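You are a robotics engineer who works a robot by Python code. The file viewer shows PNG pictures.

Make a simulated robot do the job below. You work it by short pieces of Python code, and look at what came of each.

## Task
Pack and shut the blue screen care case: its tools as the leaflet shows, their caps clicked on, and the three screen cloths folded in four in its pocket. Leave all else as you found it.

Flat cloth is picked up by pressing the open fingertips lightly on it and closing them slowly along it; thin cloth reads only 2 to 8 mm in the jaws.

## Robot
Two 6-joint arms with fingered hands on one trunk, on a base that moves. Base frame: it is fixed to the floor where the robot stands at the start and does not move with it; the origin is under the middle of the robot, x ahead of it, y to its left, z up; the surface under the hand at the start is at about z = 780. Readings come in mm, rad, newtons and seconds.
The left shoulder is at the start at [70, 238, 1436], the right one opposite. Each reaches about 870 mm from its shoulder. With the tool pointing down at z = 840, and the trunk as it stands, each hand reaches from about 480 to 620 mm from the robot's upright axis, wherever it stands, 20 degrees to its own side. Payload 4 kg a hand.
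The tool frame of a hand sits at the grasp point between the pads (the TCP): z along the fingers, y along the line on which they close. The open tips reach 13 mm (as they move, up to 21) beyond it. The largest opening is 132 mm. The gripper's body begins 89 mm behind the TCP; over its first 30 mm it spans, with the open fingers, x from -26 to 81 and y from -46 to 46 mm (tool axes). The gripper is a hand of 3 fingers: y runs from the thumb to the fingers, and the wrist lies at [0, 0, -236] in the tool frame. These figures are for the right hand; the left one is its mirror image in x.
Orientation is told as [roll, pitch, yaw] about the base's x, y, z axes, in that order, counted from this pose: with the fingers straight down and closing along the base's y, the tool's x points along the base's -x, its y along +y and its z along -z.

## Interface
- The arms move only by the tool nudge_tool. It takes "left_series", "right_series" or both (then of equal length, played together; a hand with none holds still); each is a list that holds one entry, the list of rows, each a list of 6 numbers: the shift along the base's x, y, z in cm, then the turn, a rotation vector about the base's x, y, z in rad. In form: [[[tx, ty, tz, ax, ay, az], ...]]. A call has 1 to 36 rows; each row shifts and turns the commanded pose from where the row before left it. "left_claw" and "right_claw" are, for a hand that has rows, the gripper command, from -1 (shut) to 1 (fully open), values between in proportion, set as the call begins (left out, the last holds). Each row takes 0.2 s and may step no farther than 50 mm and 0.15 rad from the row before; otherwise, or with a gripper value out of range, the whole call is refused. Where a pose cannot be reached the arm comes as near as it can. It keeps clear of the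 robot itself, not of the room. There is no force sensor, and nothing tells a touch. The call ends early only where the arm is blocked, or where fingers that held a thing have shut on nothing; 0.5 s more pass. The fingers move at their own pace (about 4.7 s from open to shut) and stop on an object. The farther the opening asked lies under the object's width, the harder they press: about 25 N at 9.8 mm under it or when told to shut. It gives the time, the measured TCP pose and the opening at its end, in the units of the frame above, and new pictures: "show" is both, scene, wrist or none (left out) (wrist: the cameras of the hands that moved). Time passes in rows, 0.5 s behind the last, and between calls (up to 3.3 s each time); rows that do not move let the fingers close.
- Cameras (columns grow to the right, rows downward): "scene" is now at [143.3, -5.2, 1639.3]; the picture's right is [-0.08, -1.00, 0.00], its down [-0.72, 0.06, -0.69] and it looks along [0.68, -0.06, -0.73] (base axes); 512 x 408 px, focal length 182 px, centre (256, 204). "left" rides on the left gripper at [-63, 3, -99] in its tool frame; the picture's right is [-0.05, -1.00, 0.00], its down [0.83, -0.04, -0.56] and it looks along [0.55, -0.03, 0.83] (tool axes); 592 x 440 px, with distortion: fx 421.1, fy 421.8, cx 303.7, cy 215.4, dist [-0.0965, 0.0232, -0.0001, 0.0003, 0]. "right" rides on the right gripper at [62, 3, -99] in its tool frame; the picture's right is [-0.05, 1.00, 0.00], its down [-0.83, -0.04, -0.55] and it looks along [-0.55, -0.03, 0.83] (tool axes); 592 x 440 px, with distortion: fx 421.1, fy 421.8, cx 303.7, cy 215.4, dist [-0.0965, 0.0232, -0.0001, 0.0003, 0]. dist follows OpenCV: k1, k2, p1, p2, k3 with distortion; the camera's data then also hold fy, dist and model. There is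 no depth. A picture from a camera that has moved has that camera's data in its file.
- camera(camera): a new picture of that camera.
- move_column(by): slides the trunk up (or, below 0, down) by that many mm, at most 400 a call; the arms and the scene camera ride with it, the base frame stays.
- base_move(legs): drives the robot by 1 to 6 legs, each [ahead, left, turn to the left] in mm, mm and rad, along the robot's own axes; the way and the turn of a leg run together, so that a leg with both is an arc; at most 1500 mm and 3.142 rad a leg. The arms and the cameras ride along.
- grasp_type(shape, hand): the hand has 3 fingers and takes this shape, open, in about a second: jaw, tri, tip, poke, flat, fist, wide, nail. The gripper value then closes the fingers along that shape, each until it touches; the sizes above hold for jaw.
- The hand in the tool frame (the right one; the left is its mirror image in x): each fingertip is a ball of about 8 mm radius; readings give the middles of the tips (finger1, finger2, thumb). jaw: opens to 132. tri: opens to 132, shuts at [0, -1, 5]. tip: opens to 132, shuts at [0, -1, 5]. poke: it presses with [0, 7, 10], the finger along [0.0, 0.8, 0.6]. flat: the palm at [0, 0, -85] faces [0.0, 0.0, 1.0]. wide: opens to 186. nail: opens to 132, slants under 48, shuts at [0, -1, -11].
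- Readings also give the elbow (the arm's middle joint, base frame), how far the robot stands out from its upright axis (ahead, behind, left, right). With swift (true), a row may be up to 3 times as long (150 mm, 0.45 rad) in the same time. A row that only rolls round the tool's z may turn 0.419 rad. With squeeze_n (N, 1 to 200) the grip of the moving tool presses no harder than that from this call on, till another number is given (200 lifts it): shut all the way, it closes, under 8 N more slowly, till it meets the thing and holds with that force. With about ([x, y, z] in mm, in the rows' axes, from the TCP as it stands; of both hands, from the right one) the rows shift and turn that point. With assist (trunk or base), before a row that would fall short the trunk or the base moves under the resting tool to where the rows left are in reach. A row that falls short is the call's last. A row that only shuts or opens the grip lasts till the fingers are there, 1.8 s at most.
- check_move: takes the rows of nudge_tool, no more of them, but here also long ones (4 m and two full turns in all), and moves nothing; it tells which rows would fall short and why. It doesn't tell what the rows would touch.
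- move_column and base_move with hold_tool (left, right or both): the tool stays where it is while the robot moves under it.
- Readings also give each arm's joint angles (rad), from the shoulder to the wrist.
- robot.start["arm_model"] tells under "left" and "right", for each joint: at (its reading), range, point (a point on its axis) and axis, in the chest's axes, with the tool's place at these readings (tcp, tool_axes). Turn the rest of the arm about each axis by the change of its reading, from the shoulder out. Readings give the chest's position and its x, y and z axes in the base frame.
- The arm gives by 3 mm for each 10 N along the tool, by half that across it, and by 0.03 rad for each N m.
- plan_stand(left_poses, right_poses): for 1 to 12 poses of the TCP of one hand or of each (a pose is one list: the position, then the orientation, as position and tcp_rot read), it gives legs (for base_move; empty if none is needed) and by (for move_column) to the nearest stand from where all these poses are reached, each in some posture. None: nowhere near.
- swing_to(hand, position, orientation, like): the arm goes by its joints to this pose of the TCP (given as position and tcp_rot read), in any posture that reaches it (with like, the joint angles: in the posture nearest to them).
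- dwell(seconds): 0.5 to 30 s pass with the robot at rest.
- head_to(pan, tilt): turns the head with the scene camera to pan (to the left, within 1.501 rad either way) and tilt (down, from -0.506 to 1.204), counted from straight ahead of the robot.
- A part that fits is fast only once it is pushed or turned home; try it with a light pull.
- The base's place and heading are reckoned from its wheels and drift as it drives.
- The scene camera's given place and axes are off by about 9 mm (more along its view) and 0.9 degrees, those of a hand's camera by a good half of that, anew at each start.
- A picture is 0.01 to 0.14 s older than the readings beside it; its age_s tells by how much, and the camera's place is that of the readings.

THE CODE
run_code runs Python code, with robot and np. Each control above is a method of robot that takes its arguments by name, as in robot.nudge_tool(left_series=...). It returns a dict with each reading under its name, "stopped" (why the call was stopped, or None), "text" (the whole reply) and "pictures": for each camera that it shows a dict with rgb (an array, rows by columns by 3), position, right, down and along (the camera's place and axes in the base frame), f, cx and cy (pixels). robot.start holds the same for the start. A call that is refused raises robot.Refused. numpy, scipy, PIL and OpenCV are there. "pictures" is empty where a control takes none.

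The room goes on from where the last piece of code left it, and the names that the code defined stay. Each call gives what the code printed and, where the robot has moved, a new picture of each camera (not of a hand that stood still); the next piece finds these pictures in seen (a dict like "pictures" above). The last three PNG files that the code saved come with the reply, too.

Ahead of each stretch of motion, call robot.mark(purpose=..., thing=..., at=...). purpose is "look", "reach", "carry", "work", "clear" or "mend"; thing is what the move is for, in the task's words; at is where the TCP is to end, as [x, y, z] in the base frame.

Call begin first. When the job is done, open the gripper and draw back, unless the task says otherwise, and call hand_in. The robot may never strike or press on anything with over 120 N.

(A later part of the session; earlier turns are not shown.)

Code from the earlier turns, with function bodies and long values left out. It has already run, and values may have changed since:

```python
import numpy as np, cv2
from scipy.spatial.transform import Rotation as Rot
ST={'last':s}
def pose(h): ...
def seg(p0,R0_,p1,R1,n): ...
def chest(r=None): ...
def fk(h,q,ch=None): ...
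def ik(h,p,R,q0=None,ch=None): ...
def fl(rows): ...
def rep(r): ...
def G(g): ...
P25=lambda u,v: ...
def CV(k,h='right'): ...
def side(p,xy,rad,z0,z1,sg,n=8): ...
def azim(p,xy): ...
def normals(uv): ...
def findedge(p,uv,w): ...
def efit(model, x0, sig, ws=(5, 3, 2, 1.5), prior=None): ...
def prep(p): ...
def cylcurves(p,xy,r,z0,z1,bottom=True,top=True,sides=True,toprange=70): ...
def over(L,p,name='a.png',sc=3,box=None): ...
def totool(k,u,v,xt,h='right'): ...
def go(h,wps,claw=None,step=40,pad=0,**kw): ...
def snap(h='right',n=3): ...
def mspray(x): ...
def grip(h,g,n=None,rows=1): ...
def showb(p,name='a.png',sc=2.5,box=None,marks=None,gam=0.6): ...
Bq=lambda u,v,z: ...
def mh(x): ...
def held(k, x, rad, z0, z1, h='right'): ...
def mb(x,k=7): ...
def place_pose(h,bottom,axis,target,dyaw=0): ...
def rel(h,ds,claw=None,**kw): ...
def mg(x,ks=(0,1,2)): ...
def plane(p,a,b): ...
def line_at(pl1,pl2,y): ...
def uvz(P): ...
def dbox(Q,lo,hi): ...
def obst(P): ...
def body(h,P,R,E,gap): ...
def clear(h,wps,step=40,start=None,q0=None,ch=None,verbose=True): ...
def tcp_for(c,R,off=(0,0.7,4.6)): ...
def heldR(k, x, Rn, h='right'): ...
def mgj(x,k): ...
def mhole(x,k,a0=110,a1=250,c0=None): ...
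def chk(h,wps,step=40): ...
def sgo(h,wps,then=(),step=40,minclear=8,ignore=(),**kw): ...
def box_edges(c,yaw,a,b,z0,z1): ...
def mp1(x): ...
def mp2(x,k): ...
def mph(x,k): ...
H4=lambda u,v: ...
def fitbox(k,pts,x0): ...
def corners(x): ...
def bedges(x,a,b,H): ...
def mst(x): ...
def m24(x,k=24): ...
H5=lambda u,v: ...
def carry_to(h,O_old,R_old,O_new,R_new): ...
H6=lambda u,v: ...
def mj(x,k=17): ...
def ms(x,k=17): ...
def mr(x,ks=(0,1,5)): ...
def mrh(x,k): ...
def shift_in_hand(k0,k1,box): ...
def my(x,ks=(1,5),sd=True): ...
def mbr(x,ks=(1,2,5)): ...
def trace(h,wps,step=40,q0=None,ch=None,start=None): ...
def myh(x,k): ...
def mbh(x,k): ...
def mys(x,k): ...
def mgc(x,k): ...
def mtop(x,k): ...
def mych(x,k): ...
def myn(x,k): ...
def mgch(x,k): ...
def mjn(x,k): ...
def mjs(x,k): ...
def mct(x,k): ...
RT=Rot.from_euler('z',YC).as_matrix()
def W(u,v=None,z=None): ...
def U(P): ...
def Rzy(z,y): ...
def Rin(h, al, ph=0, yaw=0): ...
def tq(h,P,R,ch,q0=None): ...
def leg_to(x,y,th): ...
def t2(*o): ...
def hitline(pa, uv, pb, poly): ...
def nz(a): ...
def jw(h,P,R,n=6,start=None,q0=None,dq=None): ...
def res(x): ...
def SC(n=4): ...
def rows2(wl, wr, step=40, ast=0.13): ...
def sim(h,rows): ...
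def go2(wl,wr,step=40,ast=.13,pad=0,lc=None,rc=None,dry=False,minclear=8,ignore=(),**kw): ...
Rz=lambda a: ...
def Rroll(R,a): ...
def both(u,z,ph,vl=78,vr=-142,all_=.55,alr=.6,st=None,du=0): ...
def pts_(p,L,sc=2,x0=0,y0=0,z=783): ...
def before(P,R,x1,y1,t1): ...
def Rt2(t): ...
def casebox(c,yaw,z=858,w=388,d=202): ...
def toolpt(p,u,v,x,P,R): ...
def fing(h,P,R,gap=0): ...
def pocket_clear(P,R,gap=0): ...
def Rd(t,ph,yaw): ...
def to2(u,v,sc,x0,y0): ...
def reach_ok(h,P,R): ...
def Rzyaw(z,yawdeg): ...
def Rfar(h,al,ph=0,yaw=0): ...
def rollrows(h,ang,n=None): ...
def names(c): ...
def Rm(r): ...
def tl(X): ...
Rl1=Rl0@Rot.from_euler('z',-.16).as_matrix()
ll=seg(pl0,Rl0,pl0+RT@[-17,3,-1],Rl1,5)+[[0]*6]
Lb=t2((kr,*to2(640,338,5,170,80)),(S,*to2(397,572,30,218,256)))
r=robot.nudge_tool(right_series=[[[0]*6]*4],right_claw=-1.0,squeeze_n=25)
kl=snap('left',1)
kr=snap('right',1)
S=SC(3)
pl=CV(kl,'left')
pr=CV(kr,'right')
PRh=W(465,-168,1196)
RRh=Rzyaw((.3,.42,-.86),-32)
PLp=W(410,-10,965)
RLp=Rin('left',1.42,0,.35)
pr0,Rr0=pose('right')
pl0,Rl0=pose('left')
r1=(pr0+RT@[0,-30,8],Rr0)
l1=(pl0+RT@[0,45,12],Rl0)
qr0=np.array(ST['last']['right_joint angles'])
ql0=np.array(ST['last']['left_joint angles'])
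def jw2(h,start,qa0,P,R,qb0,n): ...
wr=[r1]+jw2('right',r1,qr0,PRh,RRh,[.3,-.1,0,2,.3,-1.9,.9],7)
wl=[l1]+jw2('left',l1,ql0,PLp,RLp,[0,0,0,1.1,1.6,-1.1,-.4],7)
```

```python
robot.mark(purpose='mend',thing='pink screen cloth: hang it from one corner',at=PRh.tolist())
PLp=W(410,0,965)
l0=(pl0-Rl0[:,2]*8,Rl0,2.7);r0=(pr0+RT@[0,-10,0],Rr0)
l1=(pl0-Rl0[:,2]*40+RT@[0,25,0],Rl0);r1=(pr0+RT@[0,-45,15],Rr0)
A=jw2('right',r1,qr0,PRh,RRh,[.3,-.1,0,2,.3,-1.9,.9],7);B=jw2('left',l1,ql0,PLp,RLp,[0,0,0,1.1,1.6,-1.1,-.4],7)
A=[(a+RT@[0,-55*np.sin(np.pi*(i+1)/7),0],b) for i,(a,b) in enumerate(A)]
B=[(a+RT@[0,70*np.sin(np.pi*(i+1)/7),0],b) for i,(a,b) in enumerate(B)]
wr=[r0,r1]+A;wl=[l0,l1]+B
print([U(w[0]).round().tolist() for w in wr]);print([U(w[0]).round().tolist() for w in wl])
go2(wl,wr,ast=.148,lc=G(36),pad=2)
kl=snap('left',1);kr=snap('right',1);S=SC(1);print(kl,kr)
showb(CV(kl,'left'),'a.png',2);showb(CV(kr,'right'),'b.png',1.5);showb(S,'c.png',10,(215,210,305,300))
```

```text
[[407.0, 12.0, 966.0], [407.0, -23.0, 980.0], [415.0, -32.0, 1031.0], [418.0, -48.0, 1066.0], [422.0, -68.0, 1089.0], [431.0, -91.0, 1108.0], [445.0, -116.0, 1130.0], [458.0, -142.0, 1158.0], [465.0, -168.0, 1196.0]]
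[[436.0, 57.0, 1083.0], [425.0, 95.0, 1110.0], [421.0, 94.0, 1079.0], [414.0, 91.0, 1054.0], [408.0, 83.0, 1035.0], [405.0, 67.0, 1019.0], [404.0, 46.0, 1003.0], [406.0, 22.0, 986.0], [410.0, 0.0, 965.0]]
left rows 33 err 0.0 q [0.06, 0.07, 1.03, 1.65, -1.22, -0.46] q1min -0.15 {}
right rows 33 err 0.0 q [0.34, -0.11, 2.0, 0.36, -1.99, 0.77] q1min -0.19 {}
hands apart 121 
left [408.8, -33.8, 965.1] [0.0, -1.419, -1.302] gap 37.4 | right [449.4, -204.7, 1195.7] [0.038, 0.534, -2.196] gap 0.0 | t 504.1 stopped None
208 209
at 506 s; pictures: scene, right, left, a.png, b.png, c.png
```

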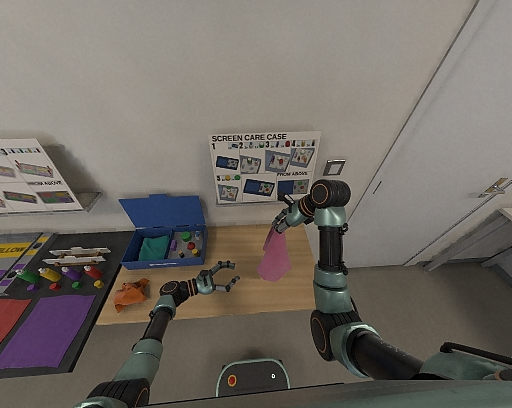

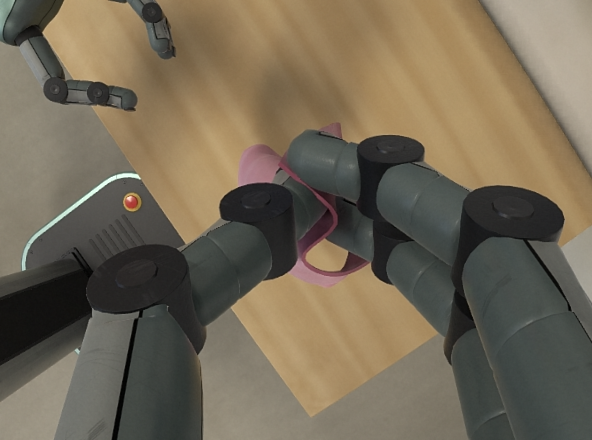

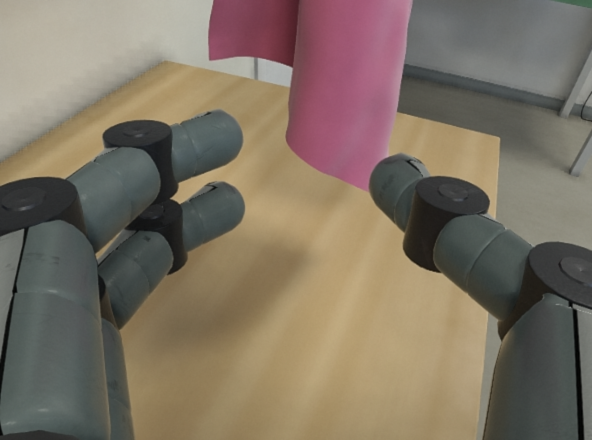

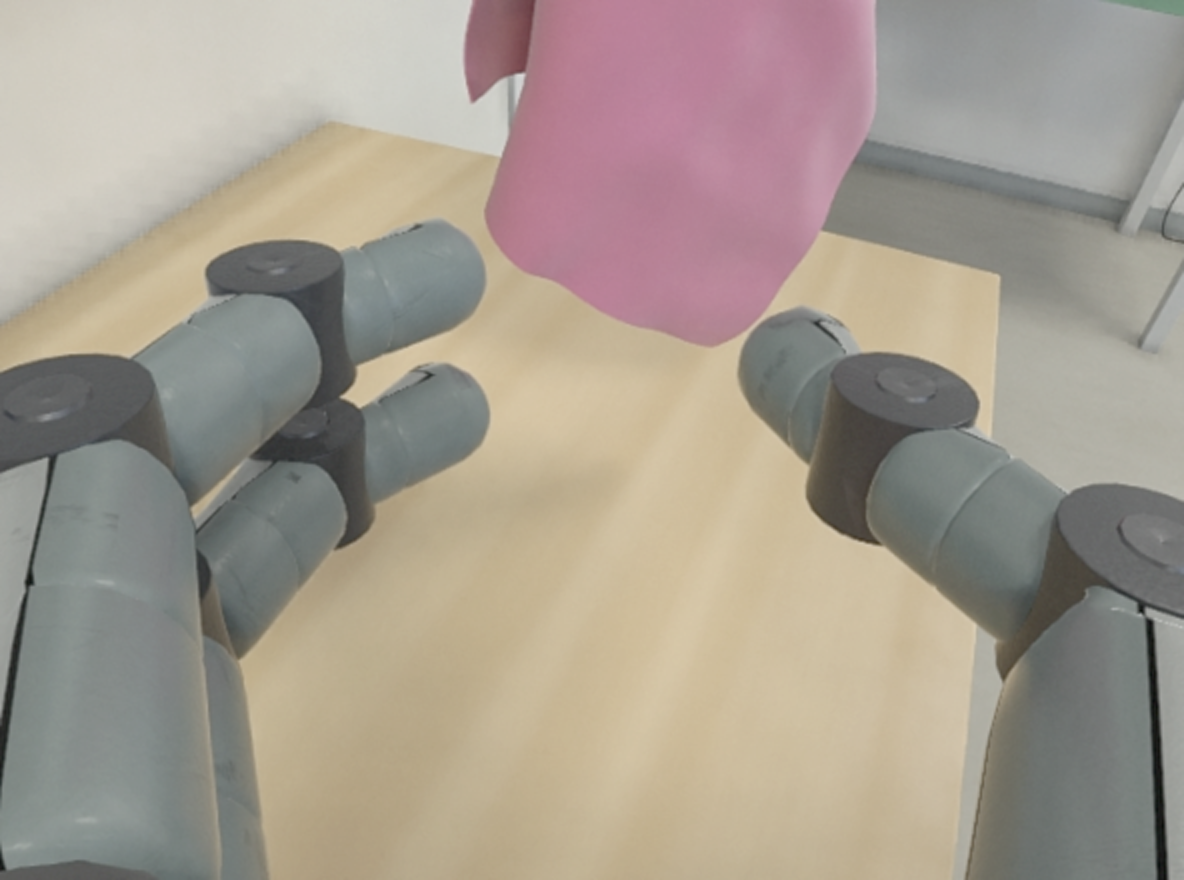

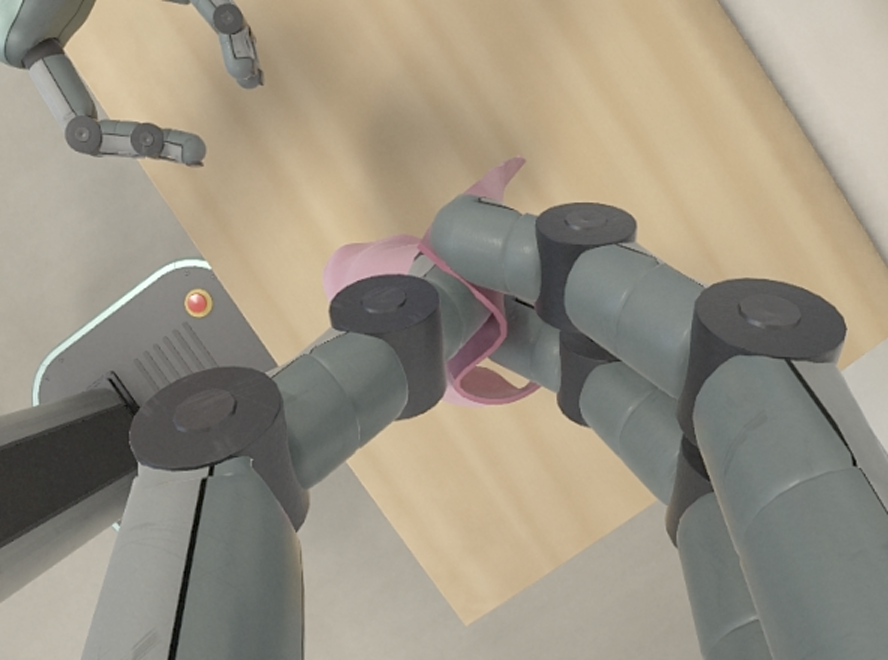

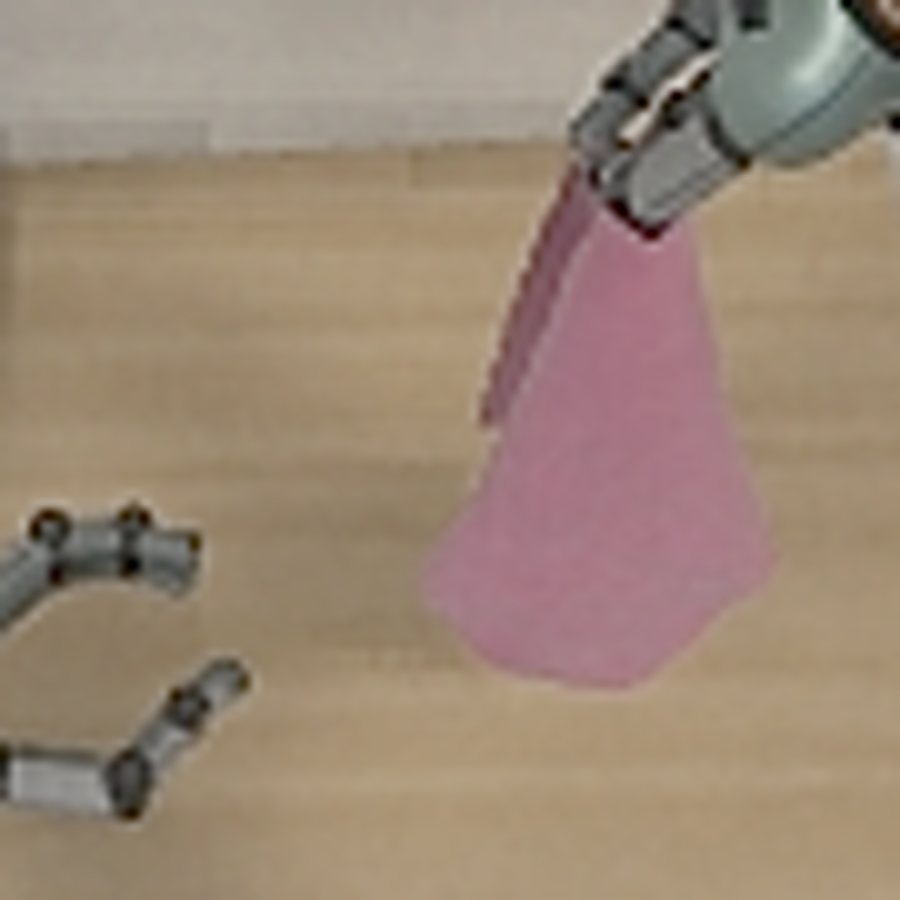

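```python
kl=snap('left',1);kr=snap('right',1);S=SC(1);print(kl,kr)
showb(CV(kl,'left'),'a.png',2);showb(CV(kr,'right'),'b.png',2);showb(S,'c.png',10,(215,210,305,300))
```

```text
210 211
at 511 s; pictures: a.png, b.png, c.png
```

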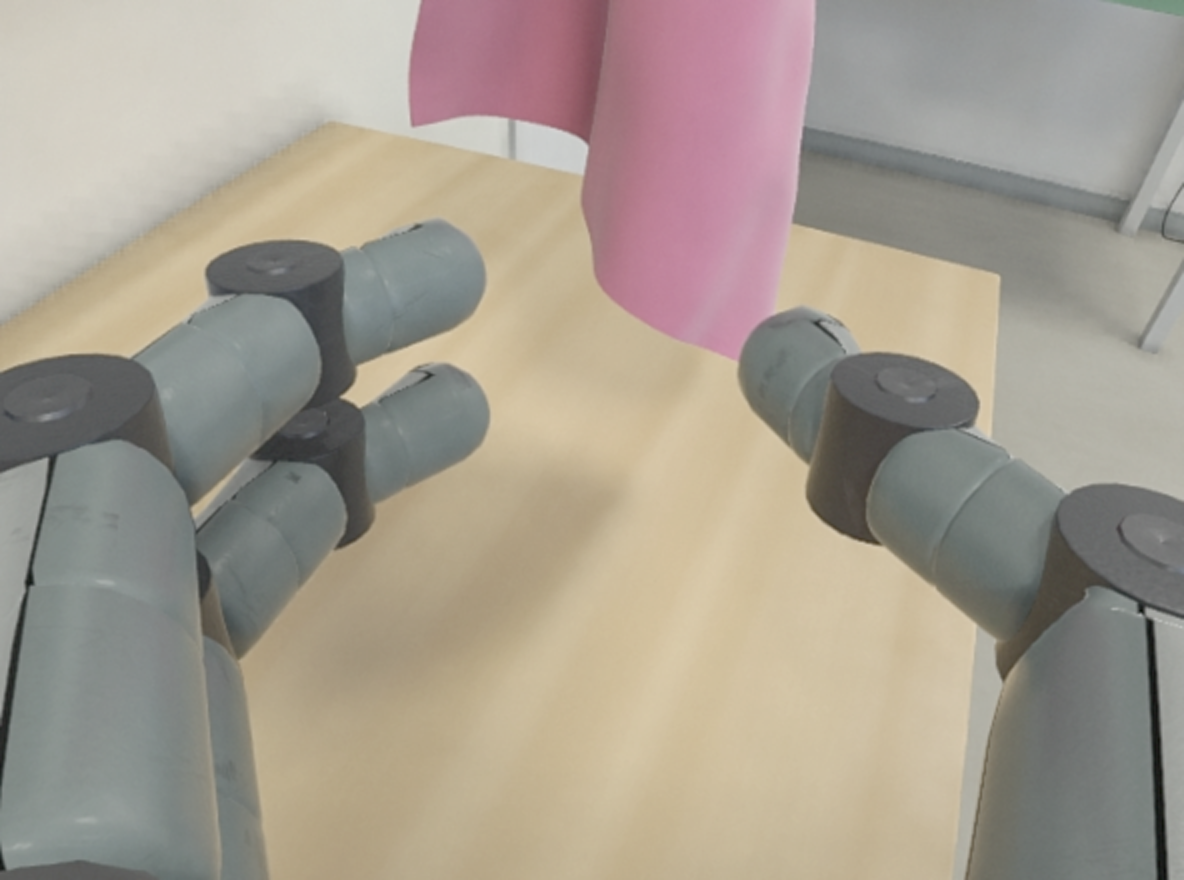

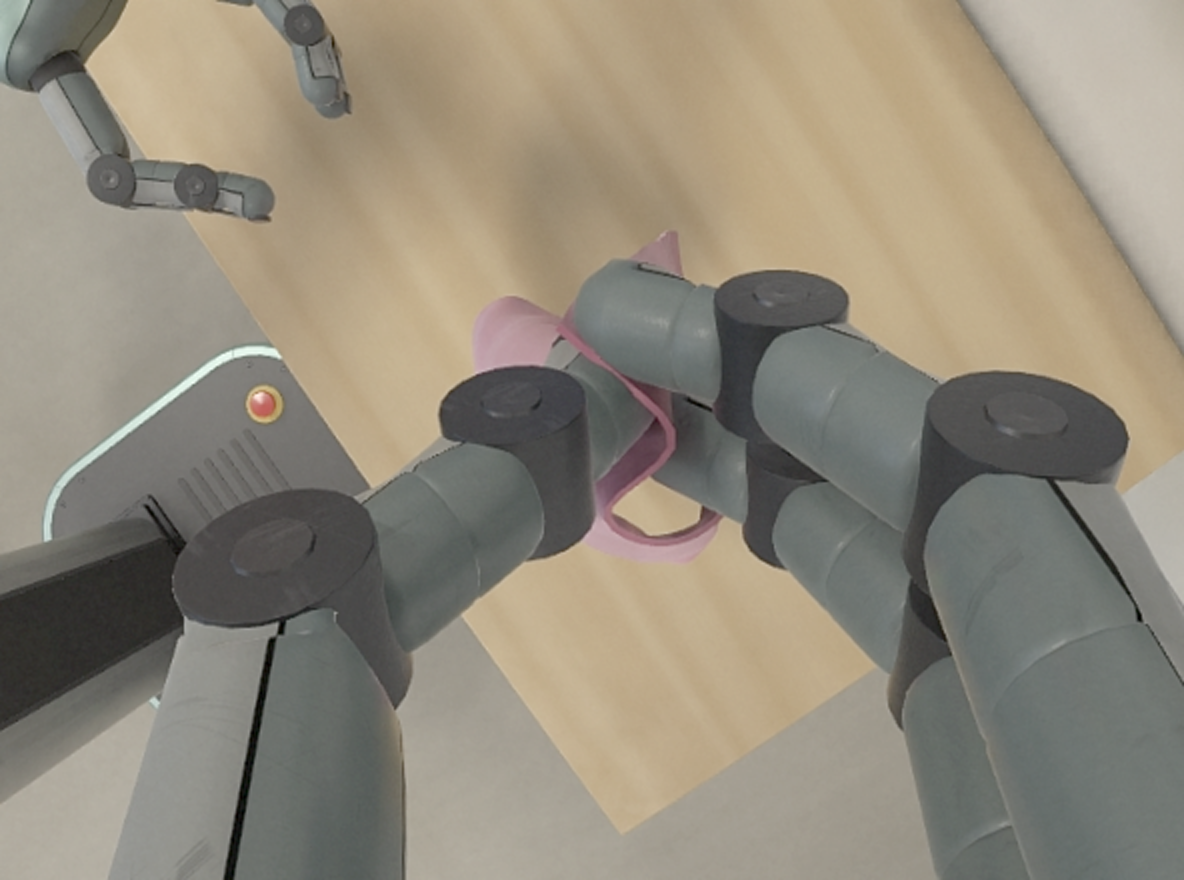

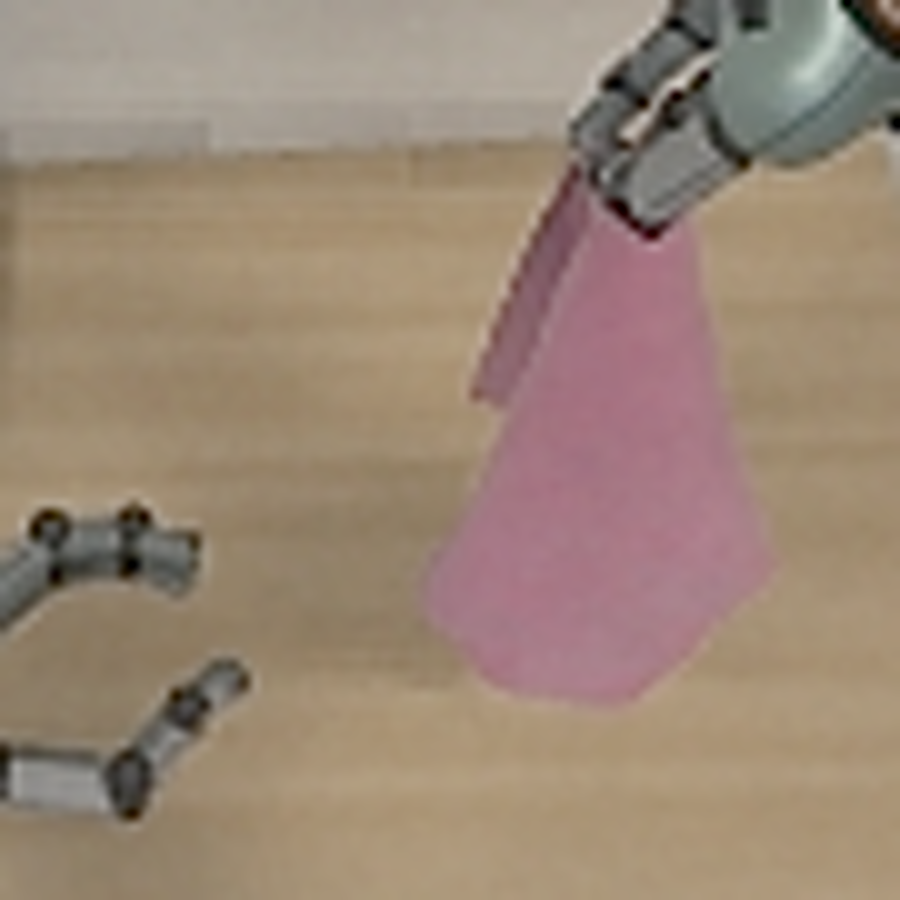

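```python
print(t2((210,411,126),(211,675,232)),t2((210,411,126),(S,*to2(470,400,10,215,210))))
pl=CV(210,'left');pts_(pl,dict(h1=(460,117),h2=(520,118),h3=(585,140)),2,0,0,938)
print(t2((210,600,280),(S,*to2(420,595,10,215,210))))
for yd,zz in ((5,(.2,.5,-.84)),(15,(.2,.5,-.84)),(0,(.25,.5,-.83))):
    R_=Rzyaw(zz,yd)
    for u in (440,470): print(yd,u,tq('right',W(u,-150,1190),R_,chest(),[.3,-.1,0,2,.3,-1.9,.3]))
```

```text
(array([ 523.7, -126.4,  934.6]), [2.6, 2.6]) (array([ 521.9, -127.5,  934.4]), [0.6, 0.6])
h1 [ 506. -132.]; h2 [ 490. -139.]; h3 [ 466. -132.]; 
(array([443.1, -96.5, 914.5]), [3.4, 3.4])
5 440 ([0.3, -0.08, 2.01, 0.51, -2.01, 0.14], np.float64(5.0))
5 470 ([0.4, -0.09, 1.88, 0.49, -2.0, 0.13], np.float64(0.0))
15 440 ([0.3, -0.08, 2.01, 0.51, -2.01, -0.04], np.float64(5.0))
15 470 ([0.4, -0.09, 1.88, 0.49, -2.0, -0.06], np.float64(0.0))
0 440 ([0.28, -0.11, 2.04, 0.46, -2.0, 0.2], np.float64(0.0))
0 470 ([0.36, -0.09, 1.93, 0.47, -1.96, 0.19], np.float64(0.0))
at 511 s; pictures: none, as the robot has not moved
```

```python
robot.mark(purpose='reach',thing='second corner of the pink screen cloth',at=W(425,-10,955).tolist())
R_=Rzyaw((.35,.46,-.82),0);print(tq('right',W(425,-152,1190),R_,chest(),[.3,-.1,0,2,.3,-1.9,.3]))
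go2([(W(425,0,960),Rin('left',1.38,0,.1))],[(W(425,-152,1190),R_,8)],ast=.055,pad=5,lc=G(34))
kl=snap('left',1);kr=snap('right',1);S=SC(1);print(kl,kr)
showb(CV(kl,'left'),'a.png',2);showb(CV(kr,'right'),'b.png',1.5);showb(S,'c.png',10,(215,215,305,305))
```

```text
([0.18, -0.18, 2.18, 0.33, -1.95, 0.08], np.float64(0.0))
left rows 18 err 0.0 q [0.35, 0.08, 0.65, 1.51, -1.44, -0.55] q1min 0.07 {}
right rows 18 err 0.0 q [0.18, -0.18, 2.18, 0.33, -1.95, 0.08] q1min -0.18 {}
hands apart 283 
left [422.8, -33.8, 960.1] [0.007, -1.382, -1.562] gap 34.6 | right [411.9, -186.3, 1190.5] [0.454, 0.44, -1.443] gap 0.0 | t 515.2 stopped None
212 213
at 516 s; pictures: scene, right, left, a.png, b.png, c.png
```

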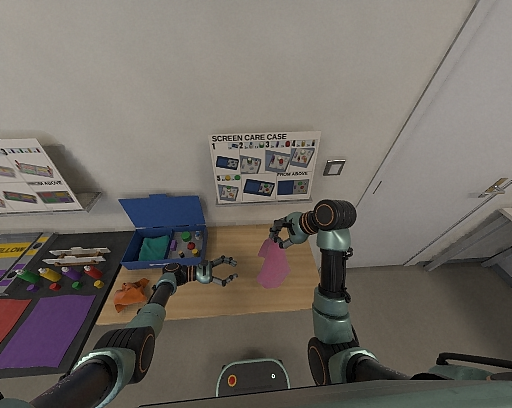

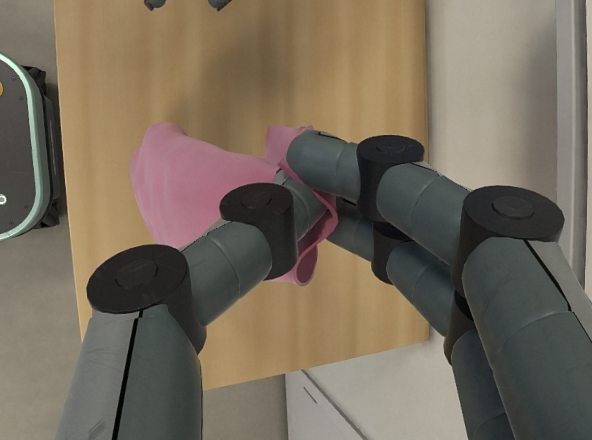

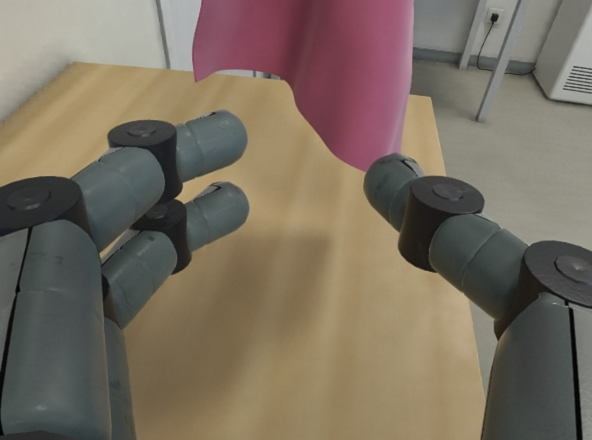

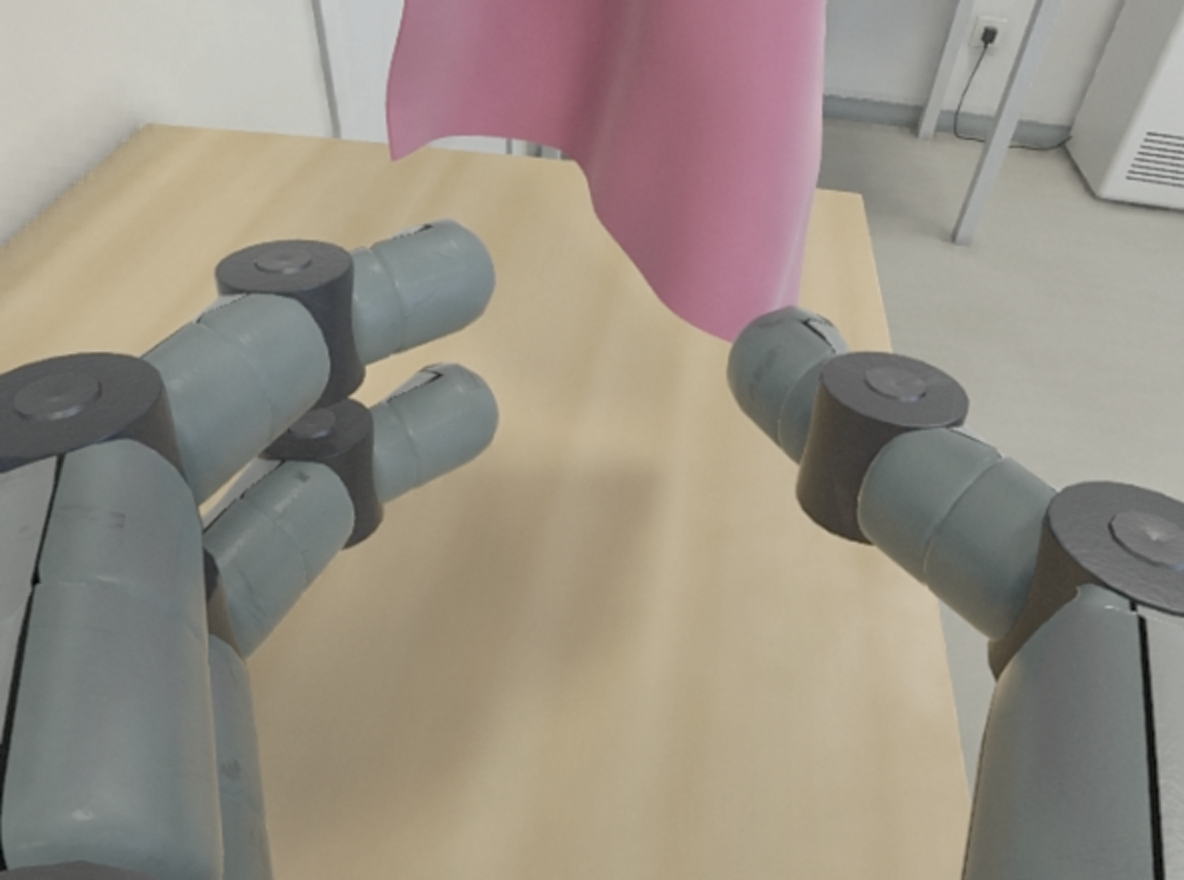

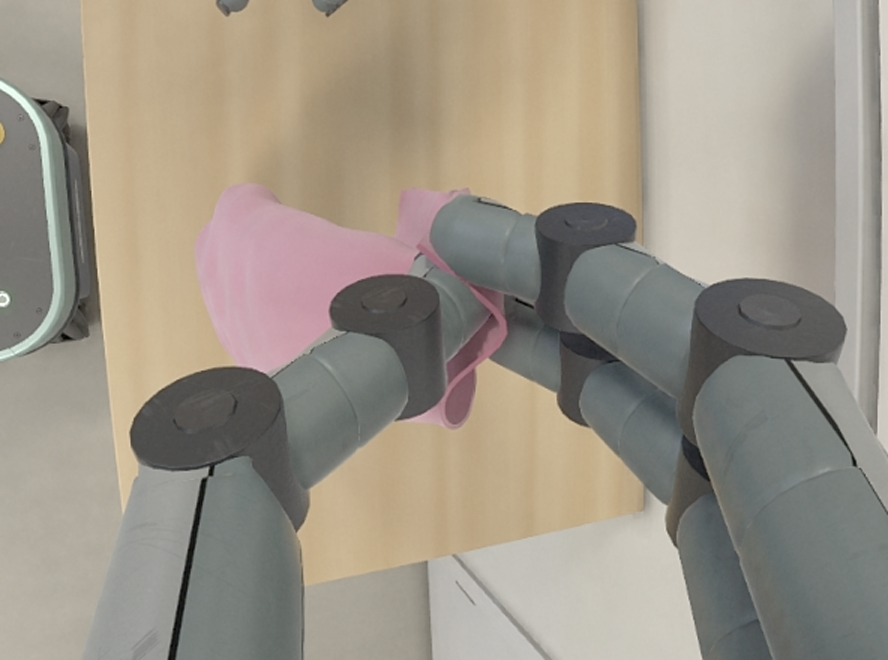

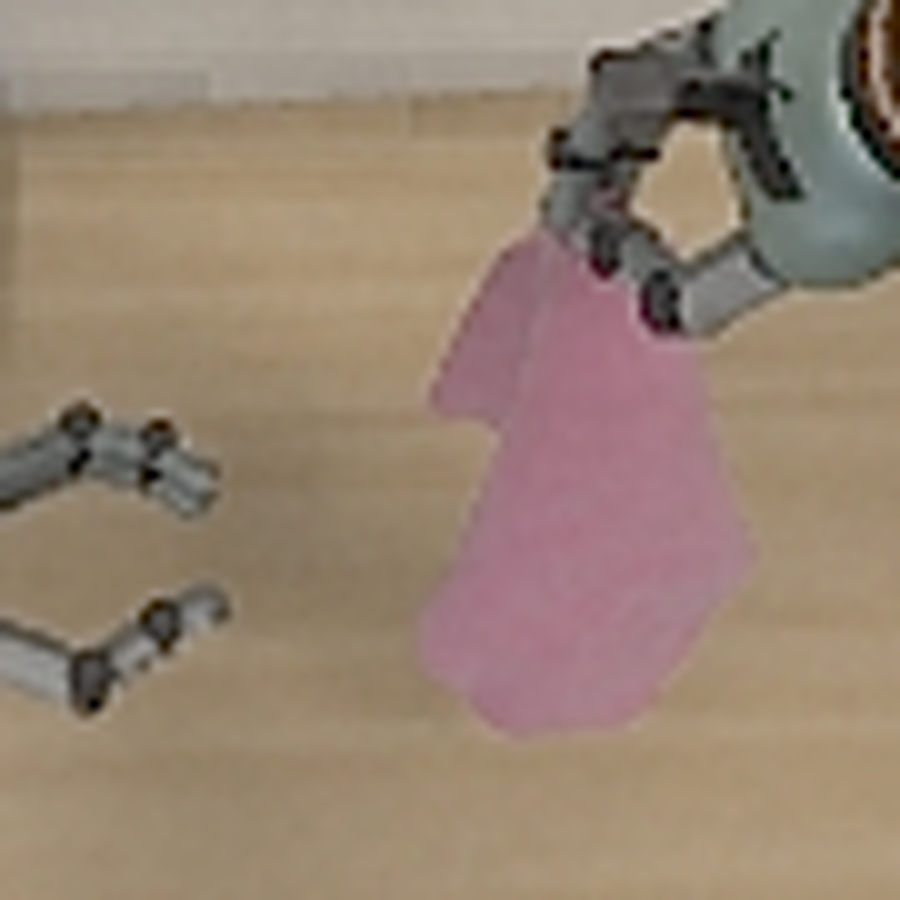

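```python
kl=snap('left',1);kr=snap('right',1);S=SC(1);print(kl,kr)
showb(CV(kl,'left'),'a.png',5,(160,0,340,130));showb(CV(kr,'right'),'b.png',5,(220,90,380,220));showb(S,'c.png',20,(245,232,285,272))
```

```text
214 215
at 516 s; pictures: a.png, b.png, c.png
```

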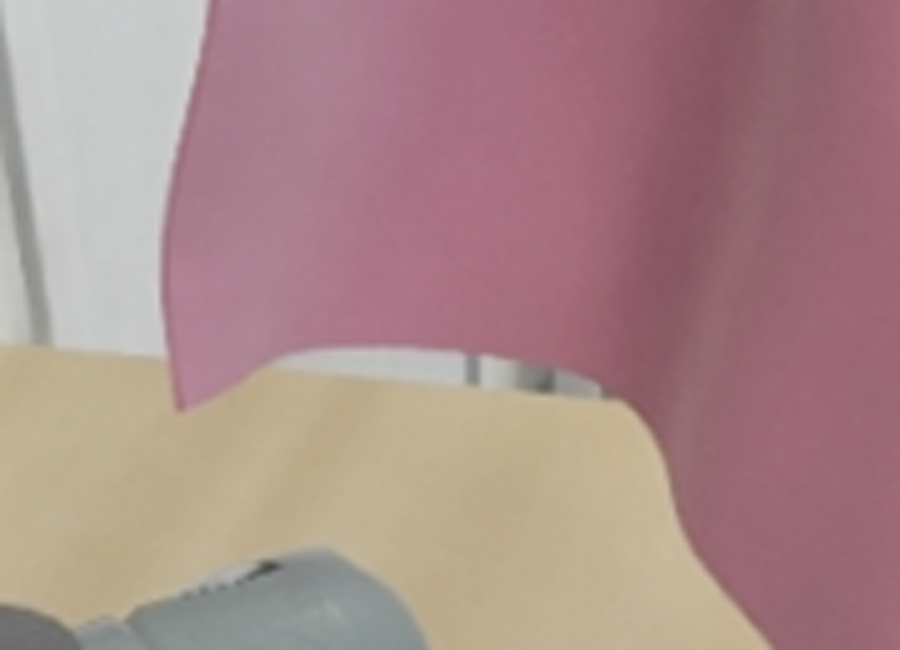

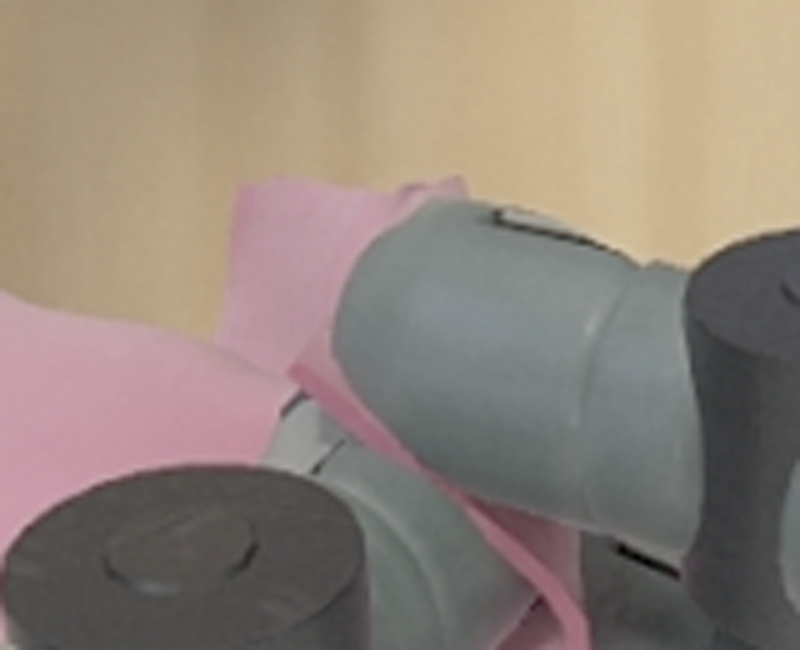

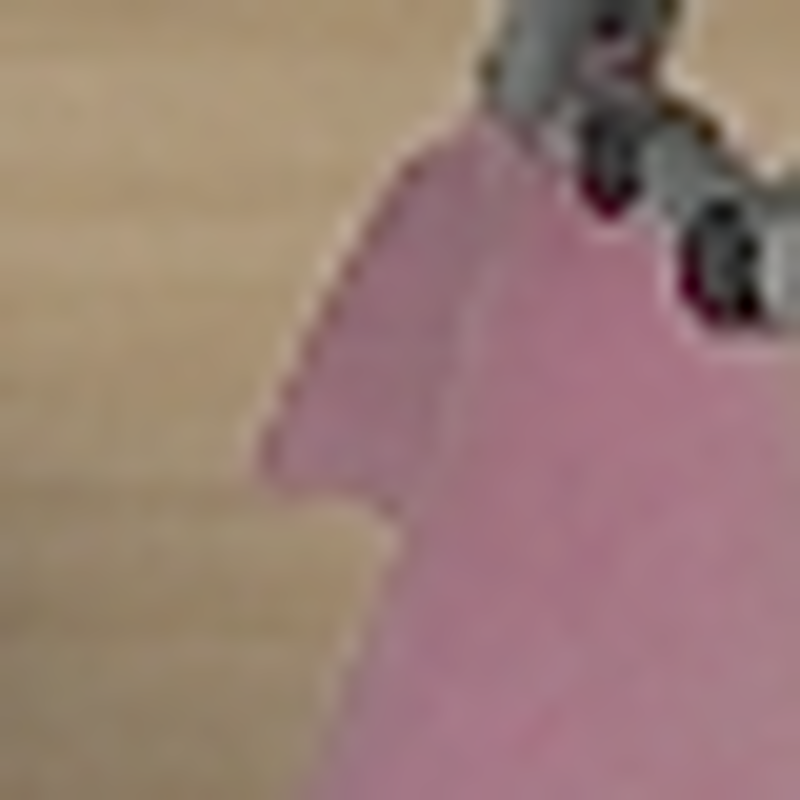

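```python
pl=CV(214,'left');pr=CV(215,'right')
a=to2(182,412,5,160,0)
print(t2((214,*a),(215,*to2(238,185,5,220,90))),t2((214,*a),(S,*to2(255,492,20,245,232))))
rp=[to2(*q_,5,220,90) for q_ in ((238,185),(228,270),(218,345),(215,420))]
for uv in ((230,388),(280,358),(350,348),(450,350),(550,368)): print(hitline(pl,to2(*uv,5,160,0),pr,rp))
rp=[to2(*q_,5,220,90) for q_ in ((238,185),(280,178),(350,192),(400,190),(465,178))]
for uv in ((170,350),(163,250),(180,140),(208,10)): print('e',hitline(pl,to2(*uv,5,160,0),pr,rp))
```

```text
(array([ 490.4, -103.7,  934.4]), [0.1, 0.1]) (array([ 490.8, -104.2,  934.2]), [0.1, 0.1])
(array([ 489. , -115.5,  931.5]), np.float64(0.1))
(array([ 487.3, -129.1,  928.7]), np.float64(0.2))
(array([ 483.5, -145.6,  922.4]), np.float64(7.6))
(array([ 471.3, -146.6,  922.7]), np.float64(33.3))
(array([ 459.1, -147.2,  921.1]), np.float64(60.5))
e (array([ 490.9, -103.9,  941.2]), np.float64(0.4))
e (array([ 490.6, -104.9,  951.4]), np.float64(0.1))
e (array([ 487.9, -105.8,  962.1]), np.float64(0.3))
e (array([ 484.2, -107.2,  974. ]), np.float64(0.0))
at 516 s; pictures: none, as the robot has not moved
```

```python
Rl=Rin('left',1.35,0,.24);zt=RT.T@Rl[:,2];Tt=np.array([488,-120,949.])-4.5*zt
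wl=[(W(*(Tt+[-5,50,5])),Rl,25),(W(*Tt),Rl,14)]
go2(wl,[None,None],dry=True)
```

```text
left rows 8 err 5.2 q [0.61, -0.12, 0.19, 1.55, -1.1, -0.74] q1min -0.12 {}
right rows 8 err 0.0 q [0.18, -0.16, 2.18, 0.35, -1.95, 0.08] q1min -0.16 {}
hands apart 222 left hand would fall short: row 8 (row 8: the arm is stretched; short by 14.0 mm and 0.0 rad; the last pose is in reach with the trunk moved by -100.0 mm; with assist the robot looks for a place from which the rows are in reach)
left fingertips at the last pose, as now bent (base frame): [[502.0, -159.0, 961.0], [501.0, -154.0, 937.0], [451.0, -163.0, 949.0]]
right fingertips at the last pose, as now bent (base frame): [[410.0, -175.0, 1193.0], [420.0, -195.0, 1182.0], [407.0, -185.0, 1185.0]]
at 516 s; pictures: scene
```

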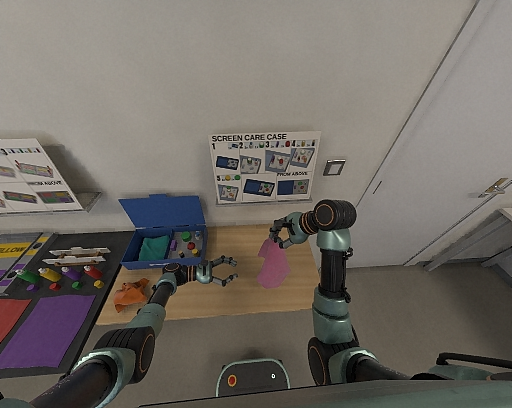

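```python
for al,b in ((1.3,.3),(1.25,.22),(1.33,.36)):
    Rl=Rin('left',al,0,b);zt=RT.T@Rl[:,2];Tt=np.array([488,-120,949.])-4.5*zt
    wl=[(W(*(Tt+[-5,50,5])),Rl,25),(W(*Tt),Rl,14)];print(al,b);go2(wl,[None,None],dry=True)
```

```text
1.3 0.3
left rows 8 err 0.0 q [0.45, -0.14, 0.51, 1.44, -1.05, -0.54] q1min -0.14 {}
right rows 8 err 0.0 q [0.18, -0.16, 2.18, 0.35, -1.95, 0.08] q1min -0.16 {}
hands apart 213 
1.25 0.22
left rows 8 err 0.0 q [0.52, -0.13, 0.44, 1.36, -1.09, -0.53] q1min -0.13 {}
right rows 8 err 0.0 q [0.18, -0.16, 2.18, 0.35, -1.95, 0.08] q1min -0.16 {}
hands apart 212 
1.33 0.36
left rows 8 err 0.0 q [0.4, -0.14, 0.57, 1.49, -1.02, -0.56] q1min -0.14 {}
right rows 8 err 0.0 q [0.18, -0.16, 2.18, 0.35, -1.95, 0.08] q1min -0.16 {}
hands apart 213
at 516 s; pictures: scene
```

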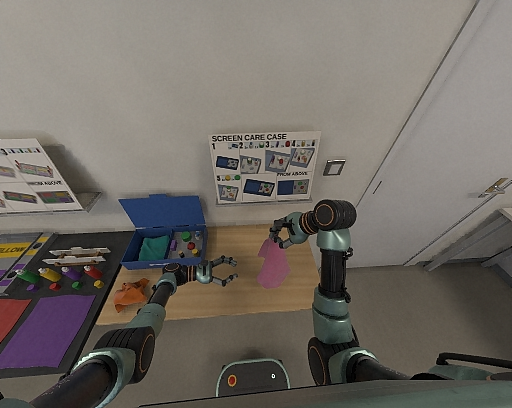

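```python
Rl=Rin('left',1.32,0,.31);zt=RT.T@Rl[:,2];Tt=np.array([489,-119,950.])-4.5*zt
wl=[(W(*(Tt+[1,48,4])),Rl,25),(W(*Tt),Rl,13)]
go2(wl,[None,None],lc=G(26),pad=1)
kl=snap('left',1);kr=snap('right',1);S=SC(1);print(kl,kr)
showb(CV(kl,'left'),'a.png',2);showb(S,'c.png',16,(225,228,285,278))
```

```text
left rows 9 err 0.0 q [0.46, -0.14, 0.48, 1.48, -1.05, -0.58] q1min -0.14 {}
right rows 9 err 0.0 q [0.18, -0.16, 2.18, 0.35, -1.95, 0.08] q1min -0.16 {}
hands apart 215 
left [476.5, -153.6, 950.8] [0.018, -1.319, -1.36] gap 25.9 | right [411.9, -186.8, 1190.4] [0.454, 0.44, -1.443] gap 0.0 | t 518.5 stopped None
216 217
at 519 s; pictures: scene, left, a.png, c.png
```

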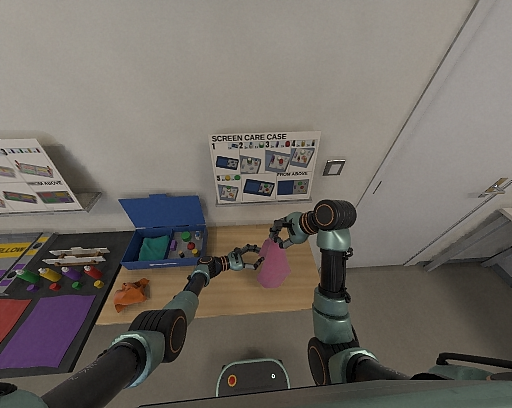

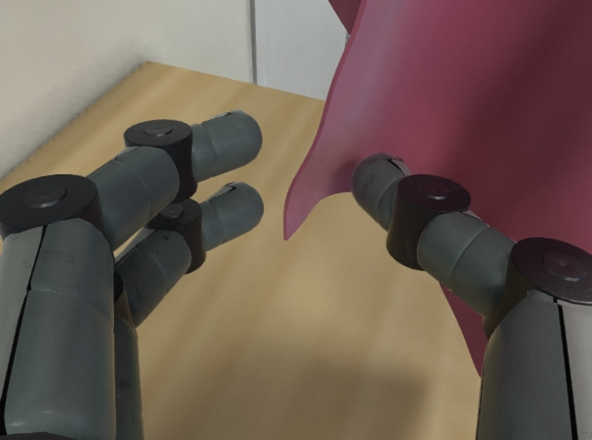

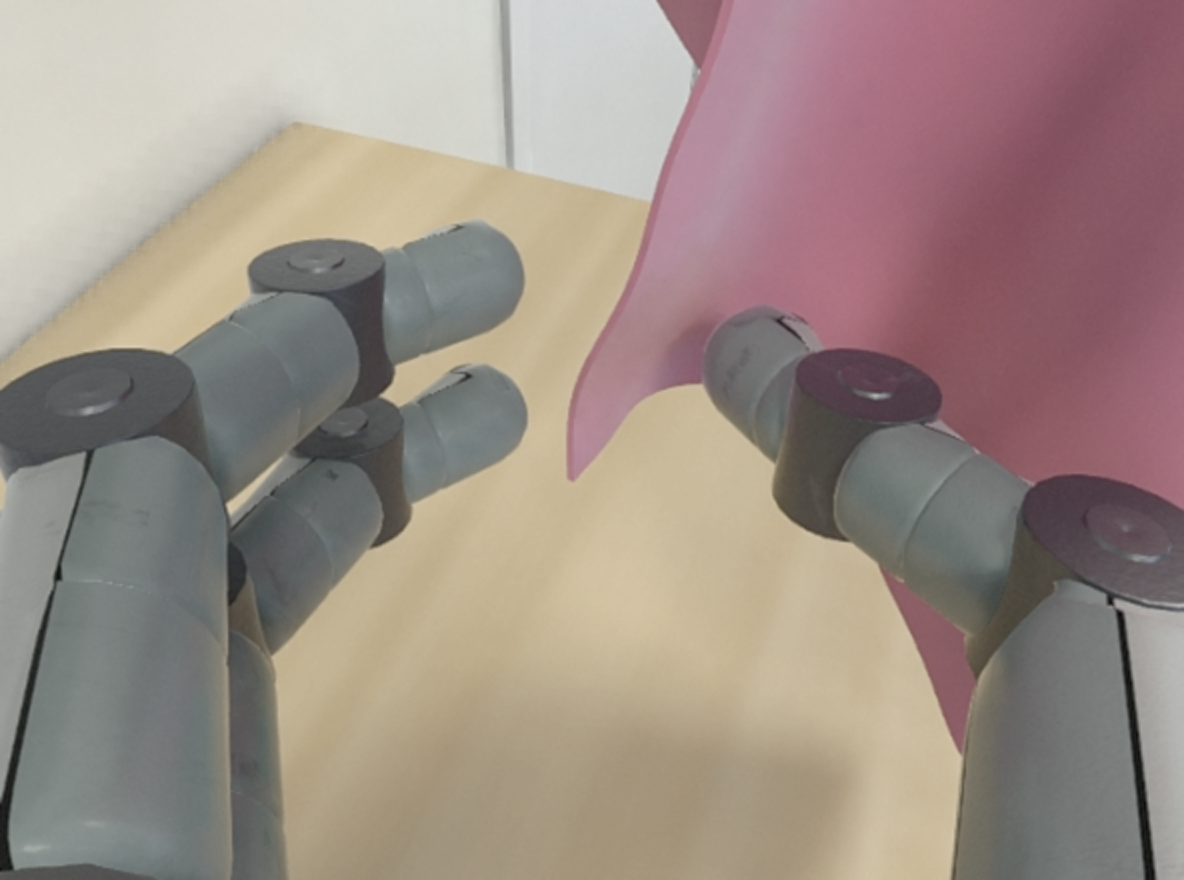

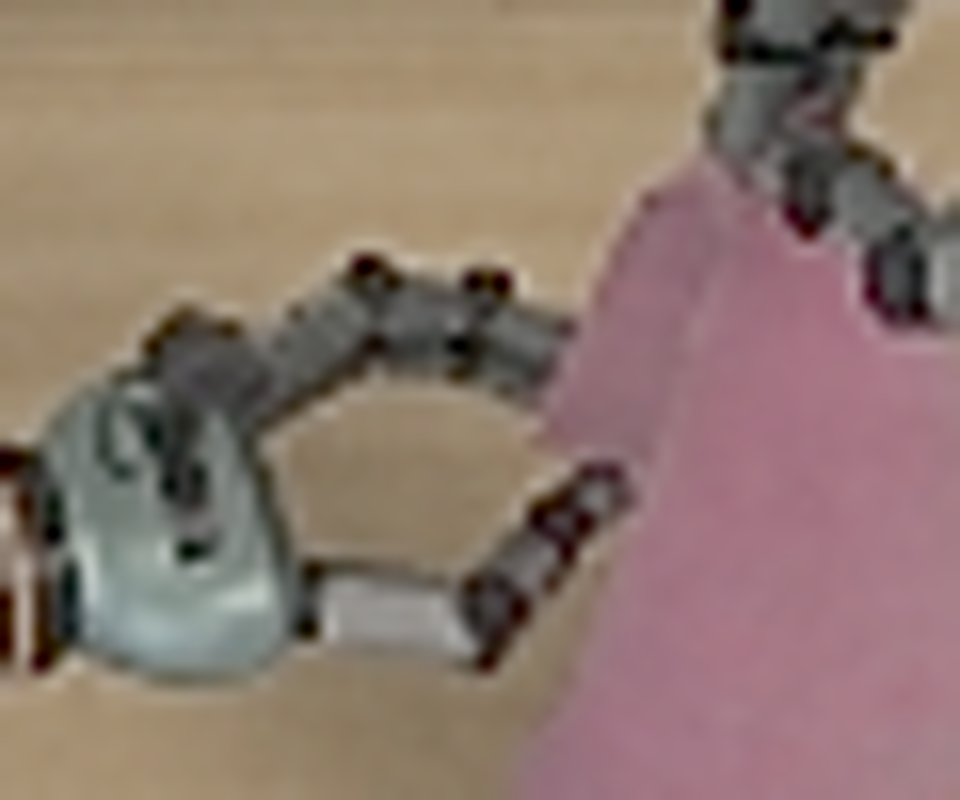

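```python
robot.mark(purpose='work',thing='pink screen cloth: pinch the second corner and stretch it',at=W(272,85,1112).tolist())
r=robot.nudge_tool(left_series=[[[0]*6]*4],left_claw=-1.0,squeeze_n=25);rep(r)
S=SC(3);showb(S,'c.png',4,(80,200,360,400))
pr=CV(213,'right');pts_(pr,dict(e1=(82,2),e2=(97,250),e3=(120,505)),1.5,0,0,779.5)
a,b=both(272,1112,.28,vl=85,vr=-160,all_=.48,alr=.88)
wl=[(W(410,-25,1040),Rin('left',.95,.08,.15),25),a+(25,)]
wr=[(W(365,-160,1160),Rin('right',.65,.36,0)),b]
go2(wl,wr,ast=.11,dry=True)
```

```text
left [476.9, -153.8, 951.2] [0.016, -1.319, -1.358] gap 0.0 | right [411.9, -186.8, 1190.4] [0.454, 0.44, -1.443] gap 0.0 | t 521.3 stopped None
e1 [305.  54.]; e2 [ 302. -125.]; e3 [ 298. -319.]; 
left rows 14 err 0.0 q [-0.37, 0.09, 2.47, 0.56, -1.75, 0.18] q1min -0.13 {}
right rows 14 err 0.0 q [-0.4, 0.39, 2.27, 1.17, -1.38, 0.14] q1min -0.13 {}
hands apart 183
at 523 s; pictures: scene, left, c.png
```

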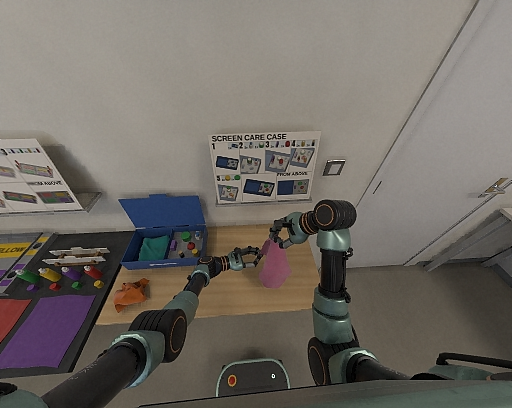

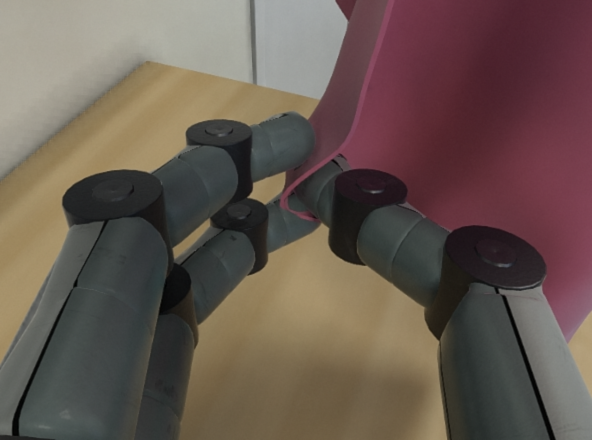

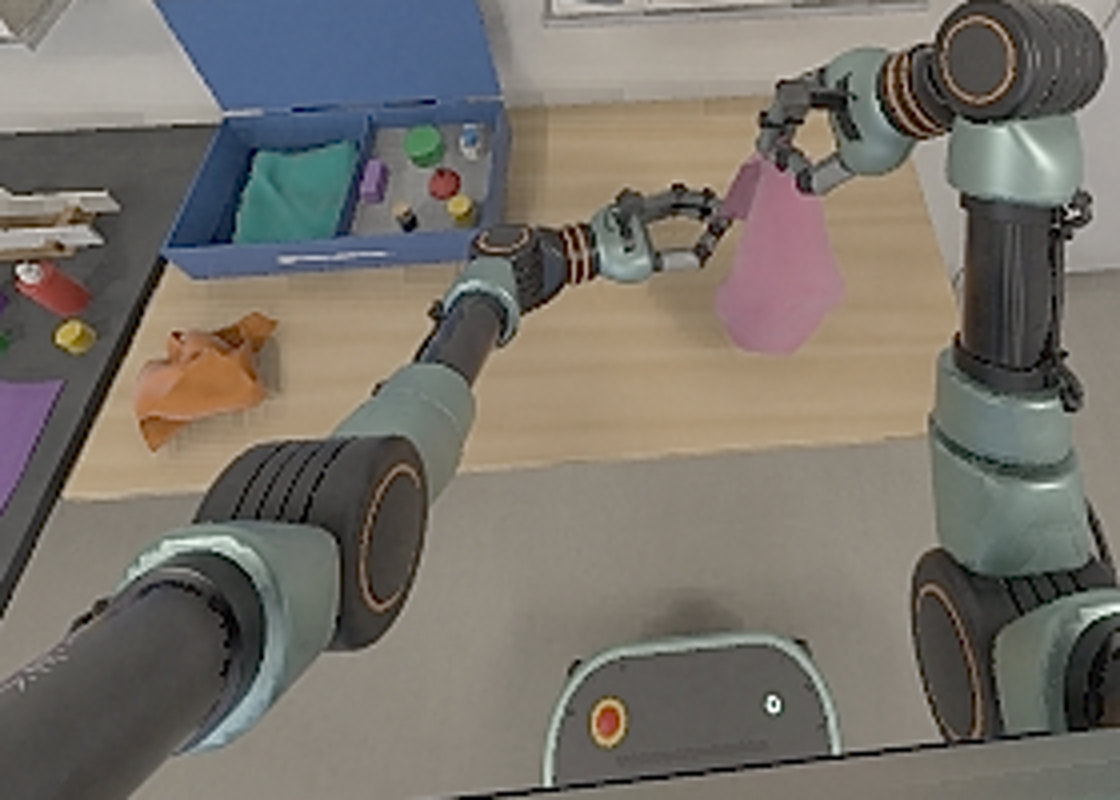

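```python
go2(wl,wr,ast=.11,pad=1)
kl=snap('left',1);kr=snap('right',1);S=SC(1);print(kl,kr)
showb(CV(kl,'left'),'a.png',1.5);showb(CV(kr,'right'),'b.png',1.5);showb(S,'c.png',6,(170,240,330,380))
```

```text
left rows 15 err 0.0 q [-0.37, 0.09, 2.47, 0.56, -1.75, 0.18] q1min -0.13 {}
right rows 15 err 0.0 q [-0.4, 0.39, 2.27, 1.17, -1.38, 0.14] q1min -0.13 {}
hands apart 183 
left [276.8, 62.7, 1112.6] [0.318, -0.463, -1.796] gap 0.0 | right [257.3, -182.5, 1112.1] [0.421, 0.829, -1.332] gap 0.0 | t 526.7 stopped None
218 219
at 529 s; pictures: scene, right, left, a.png, b.png, c.png
```

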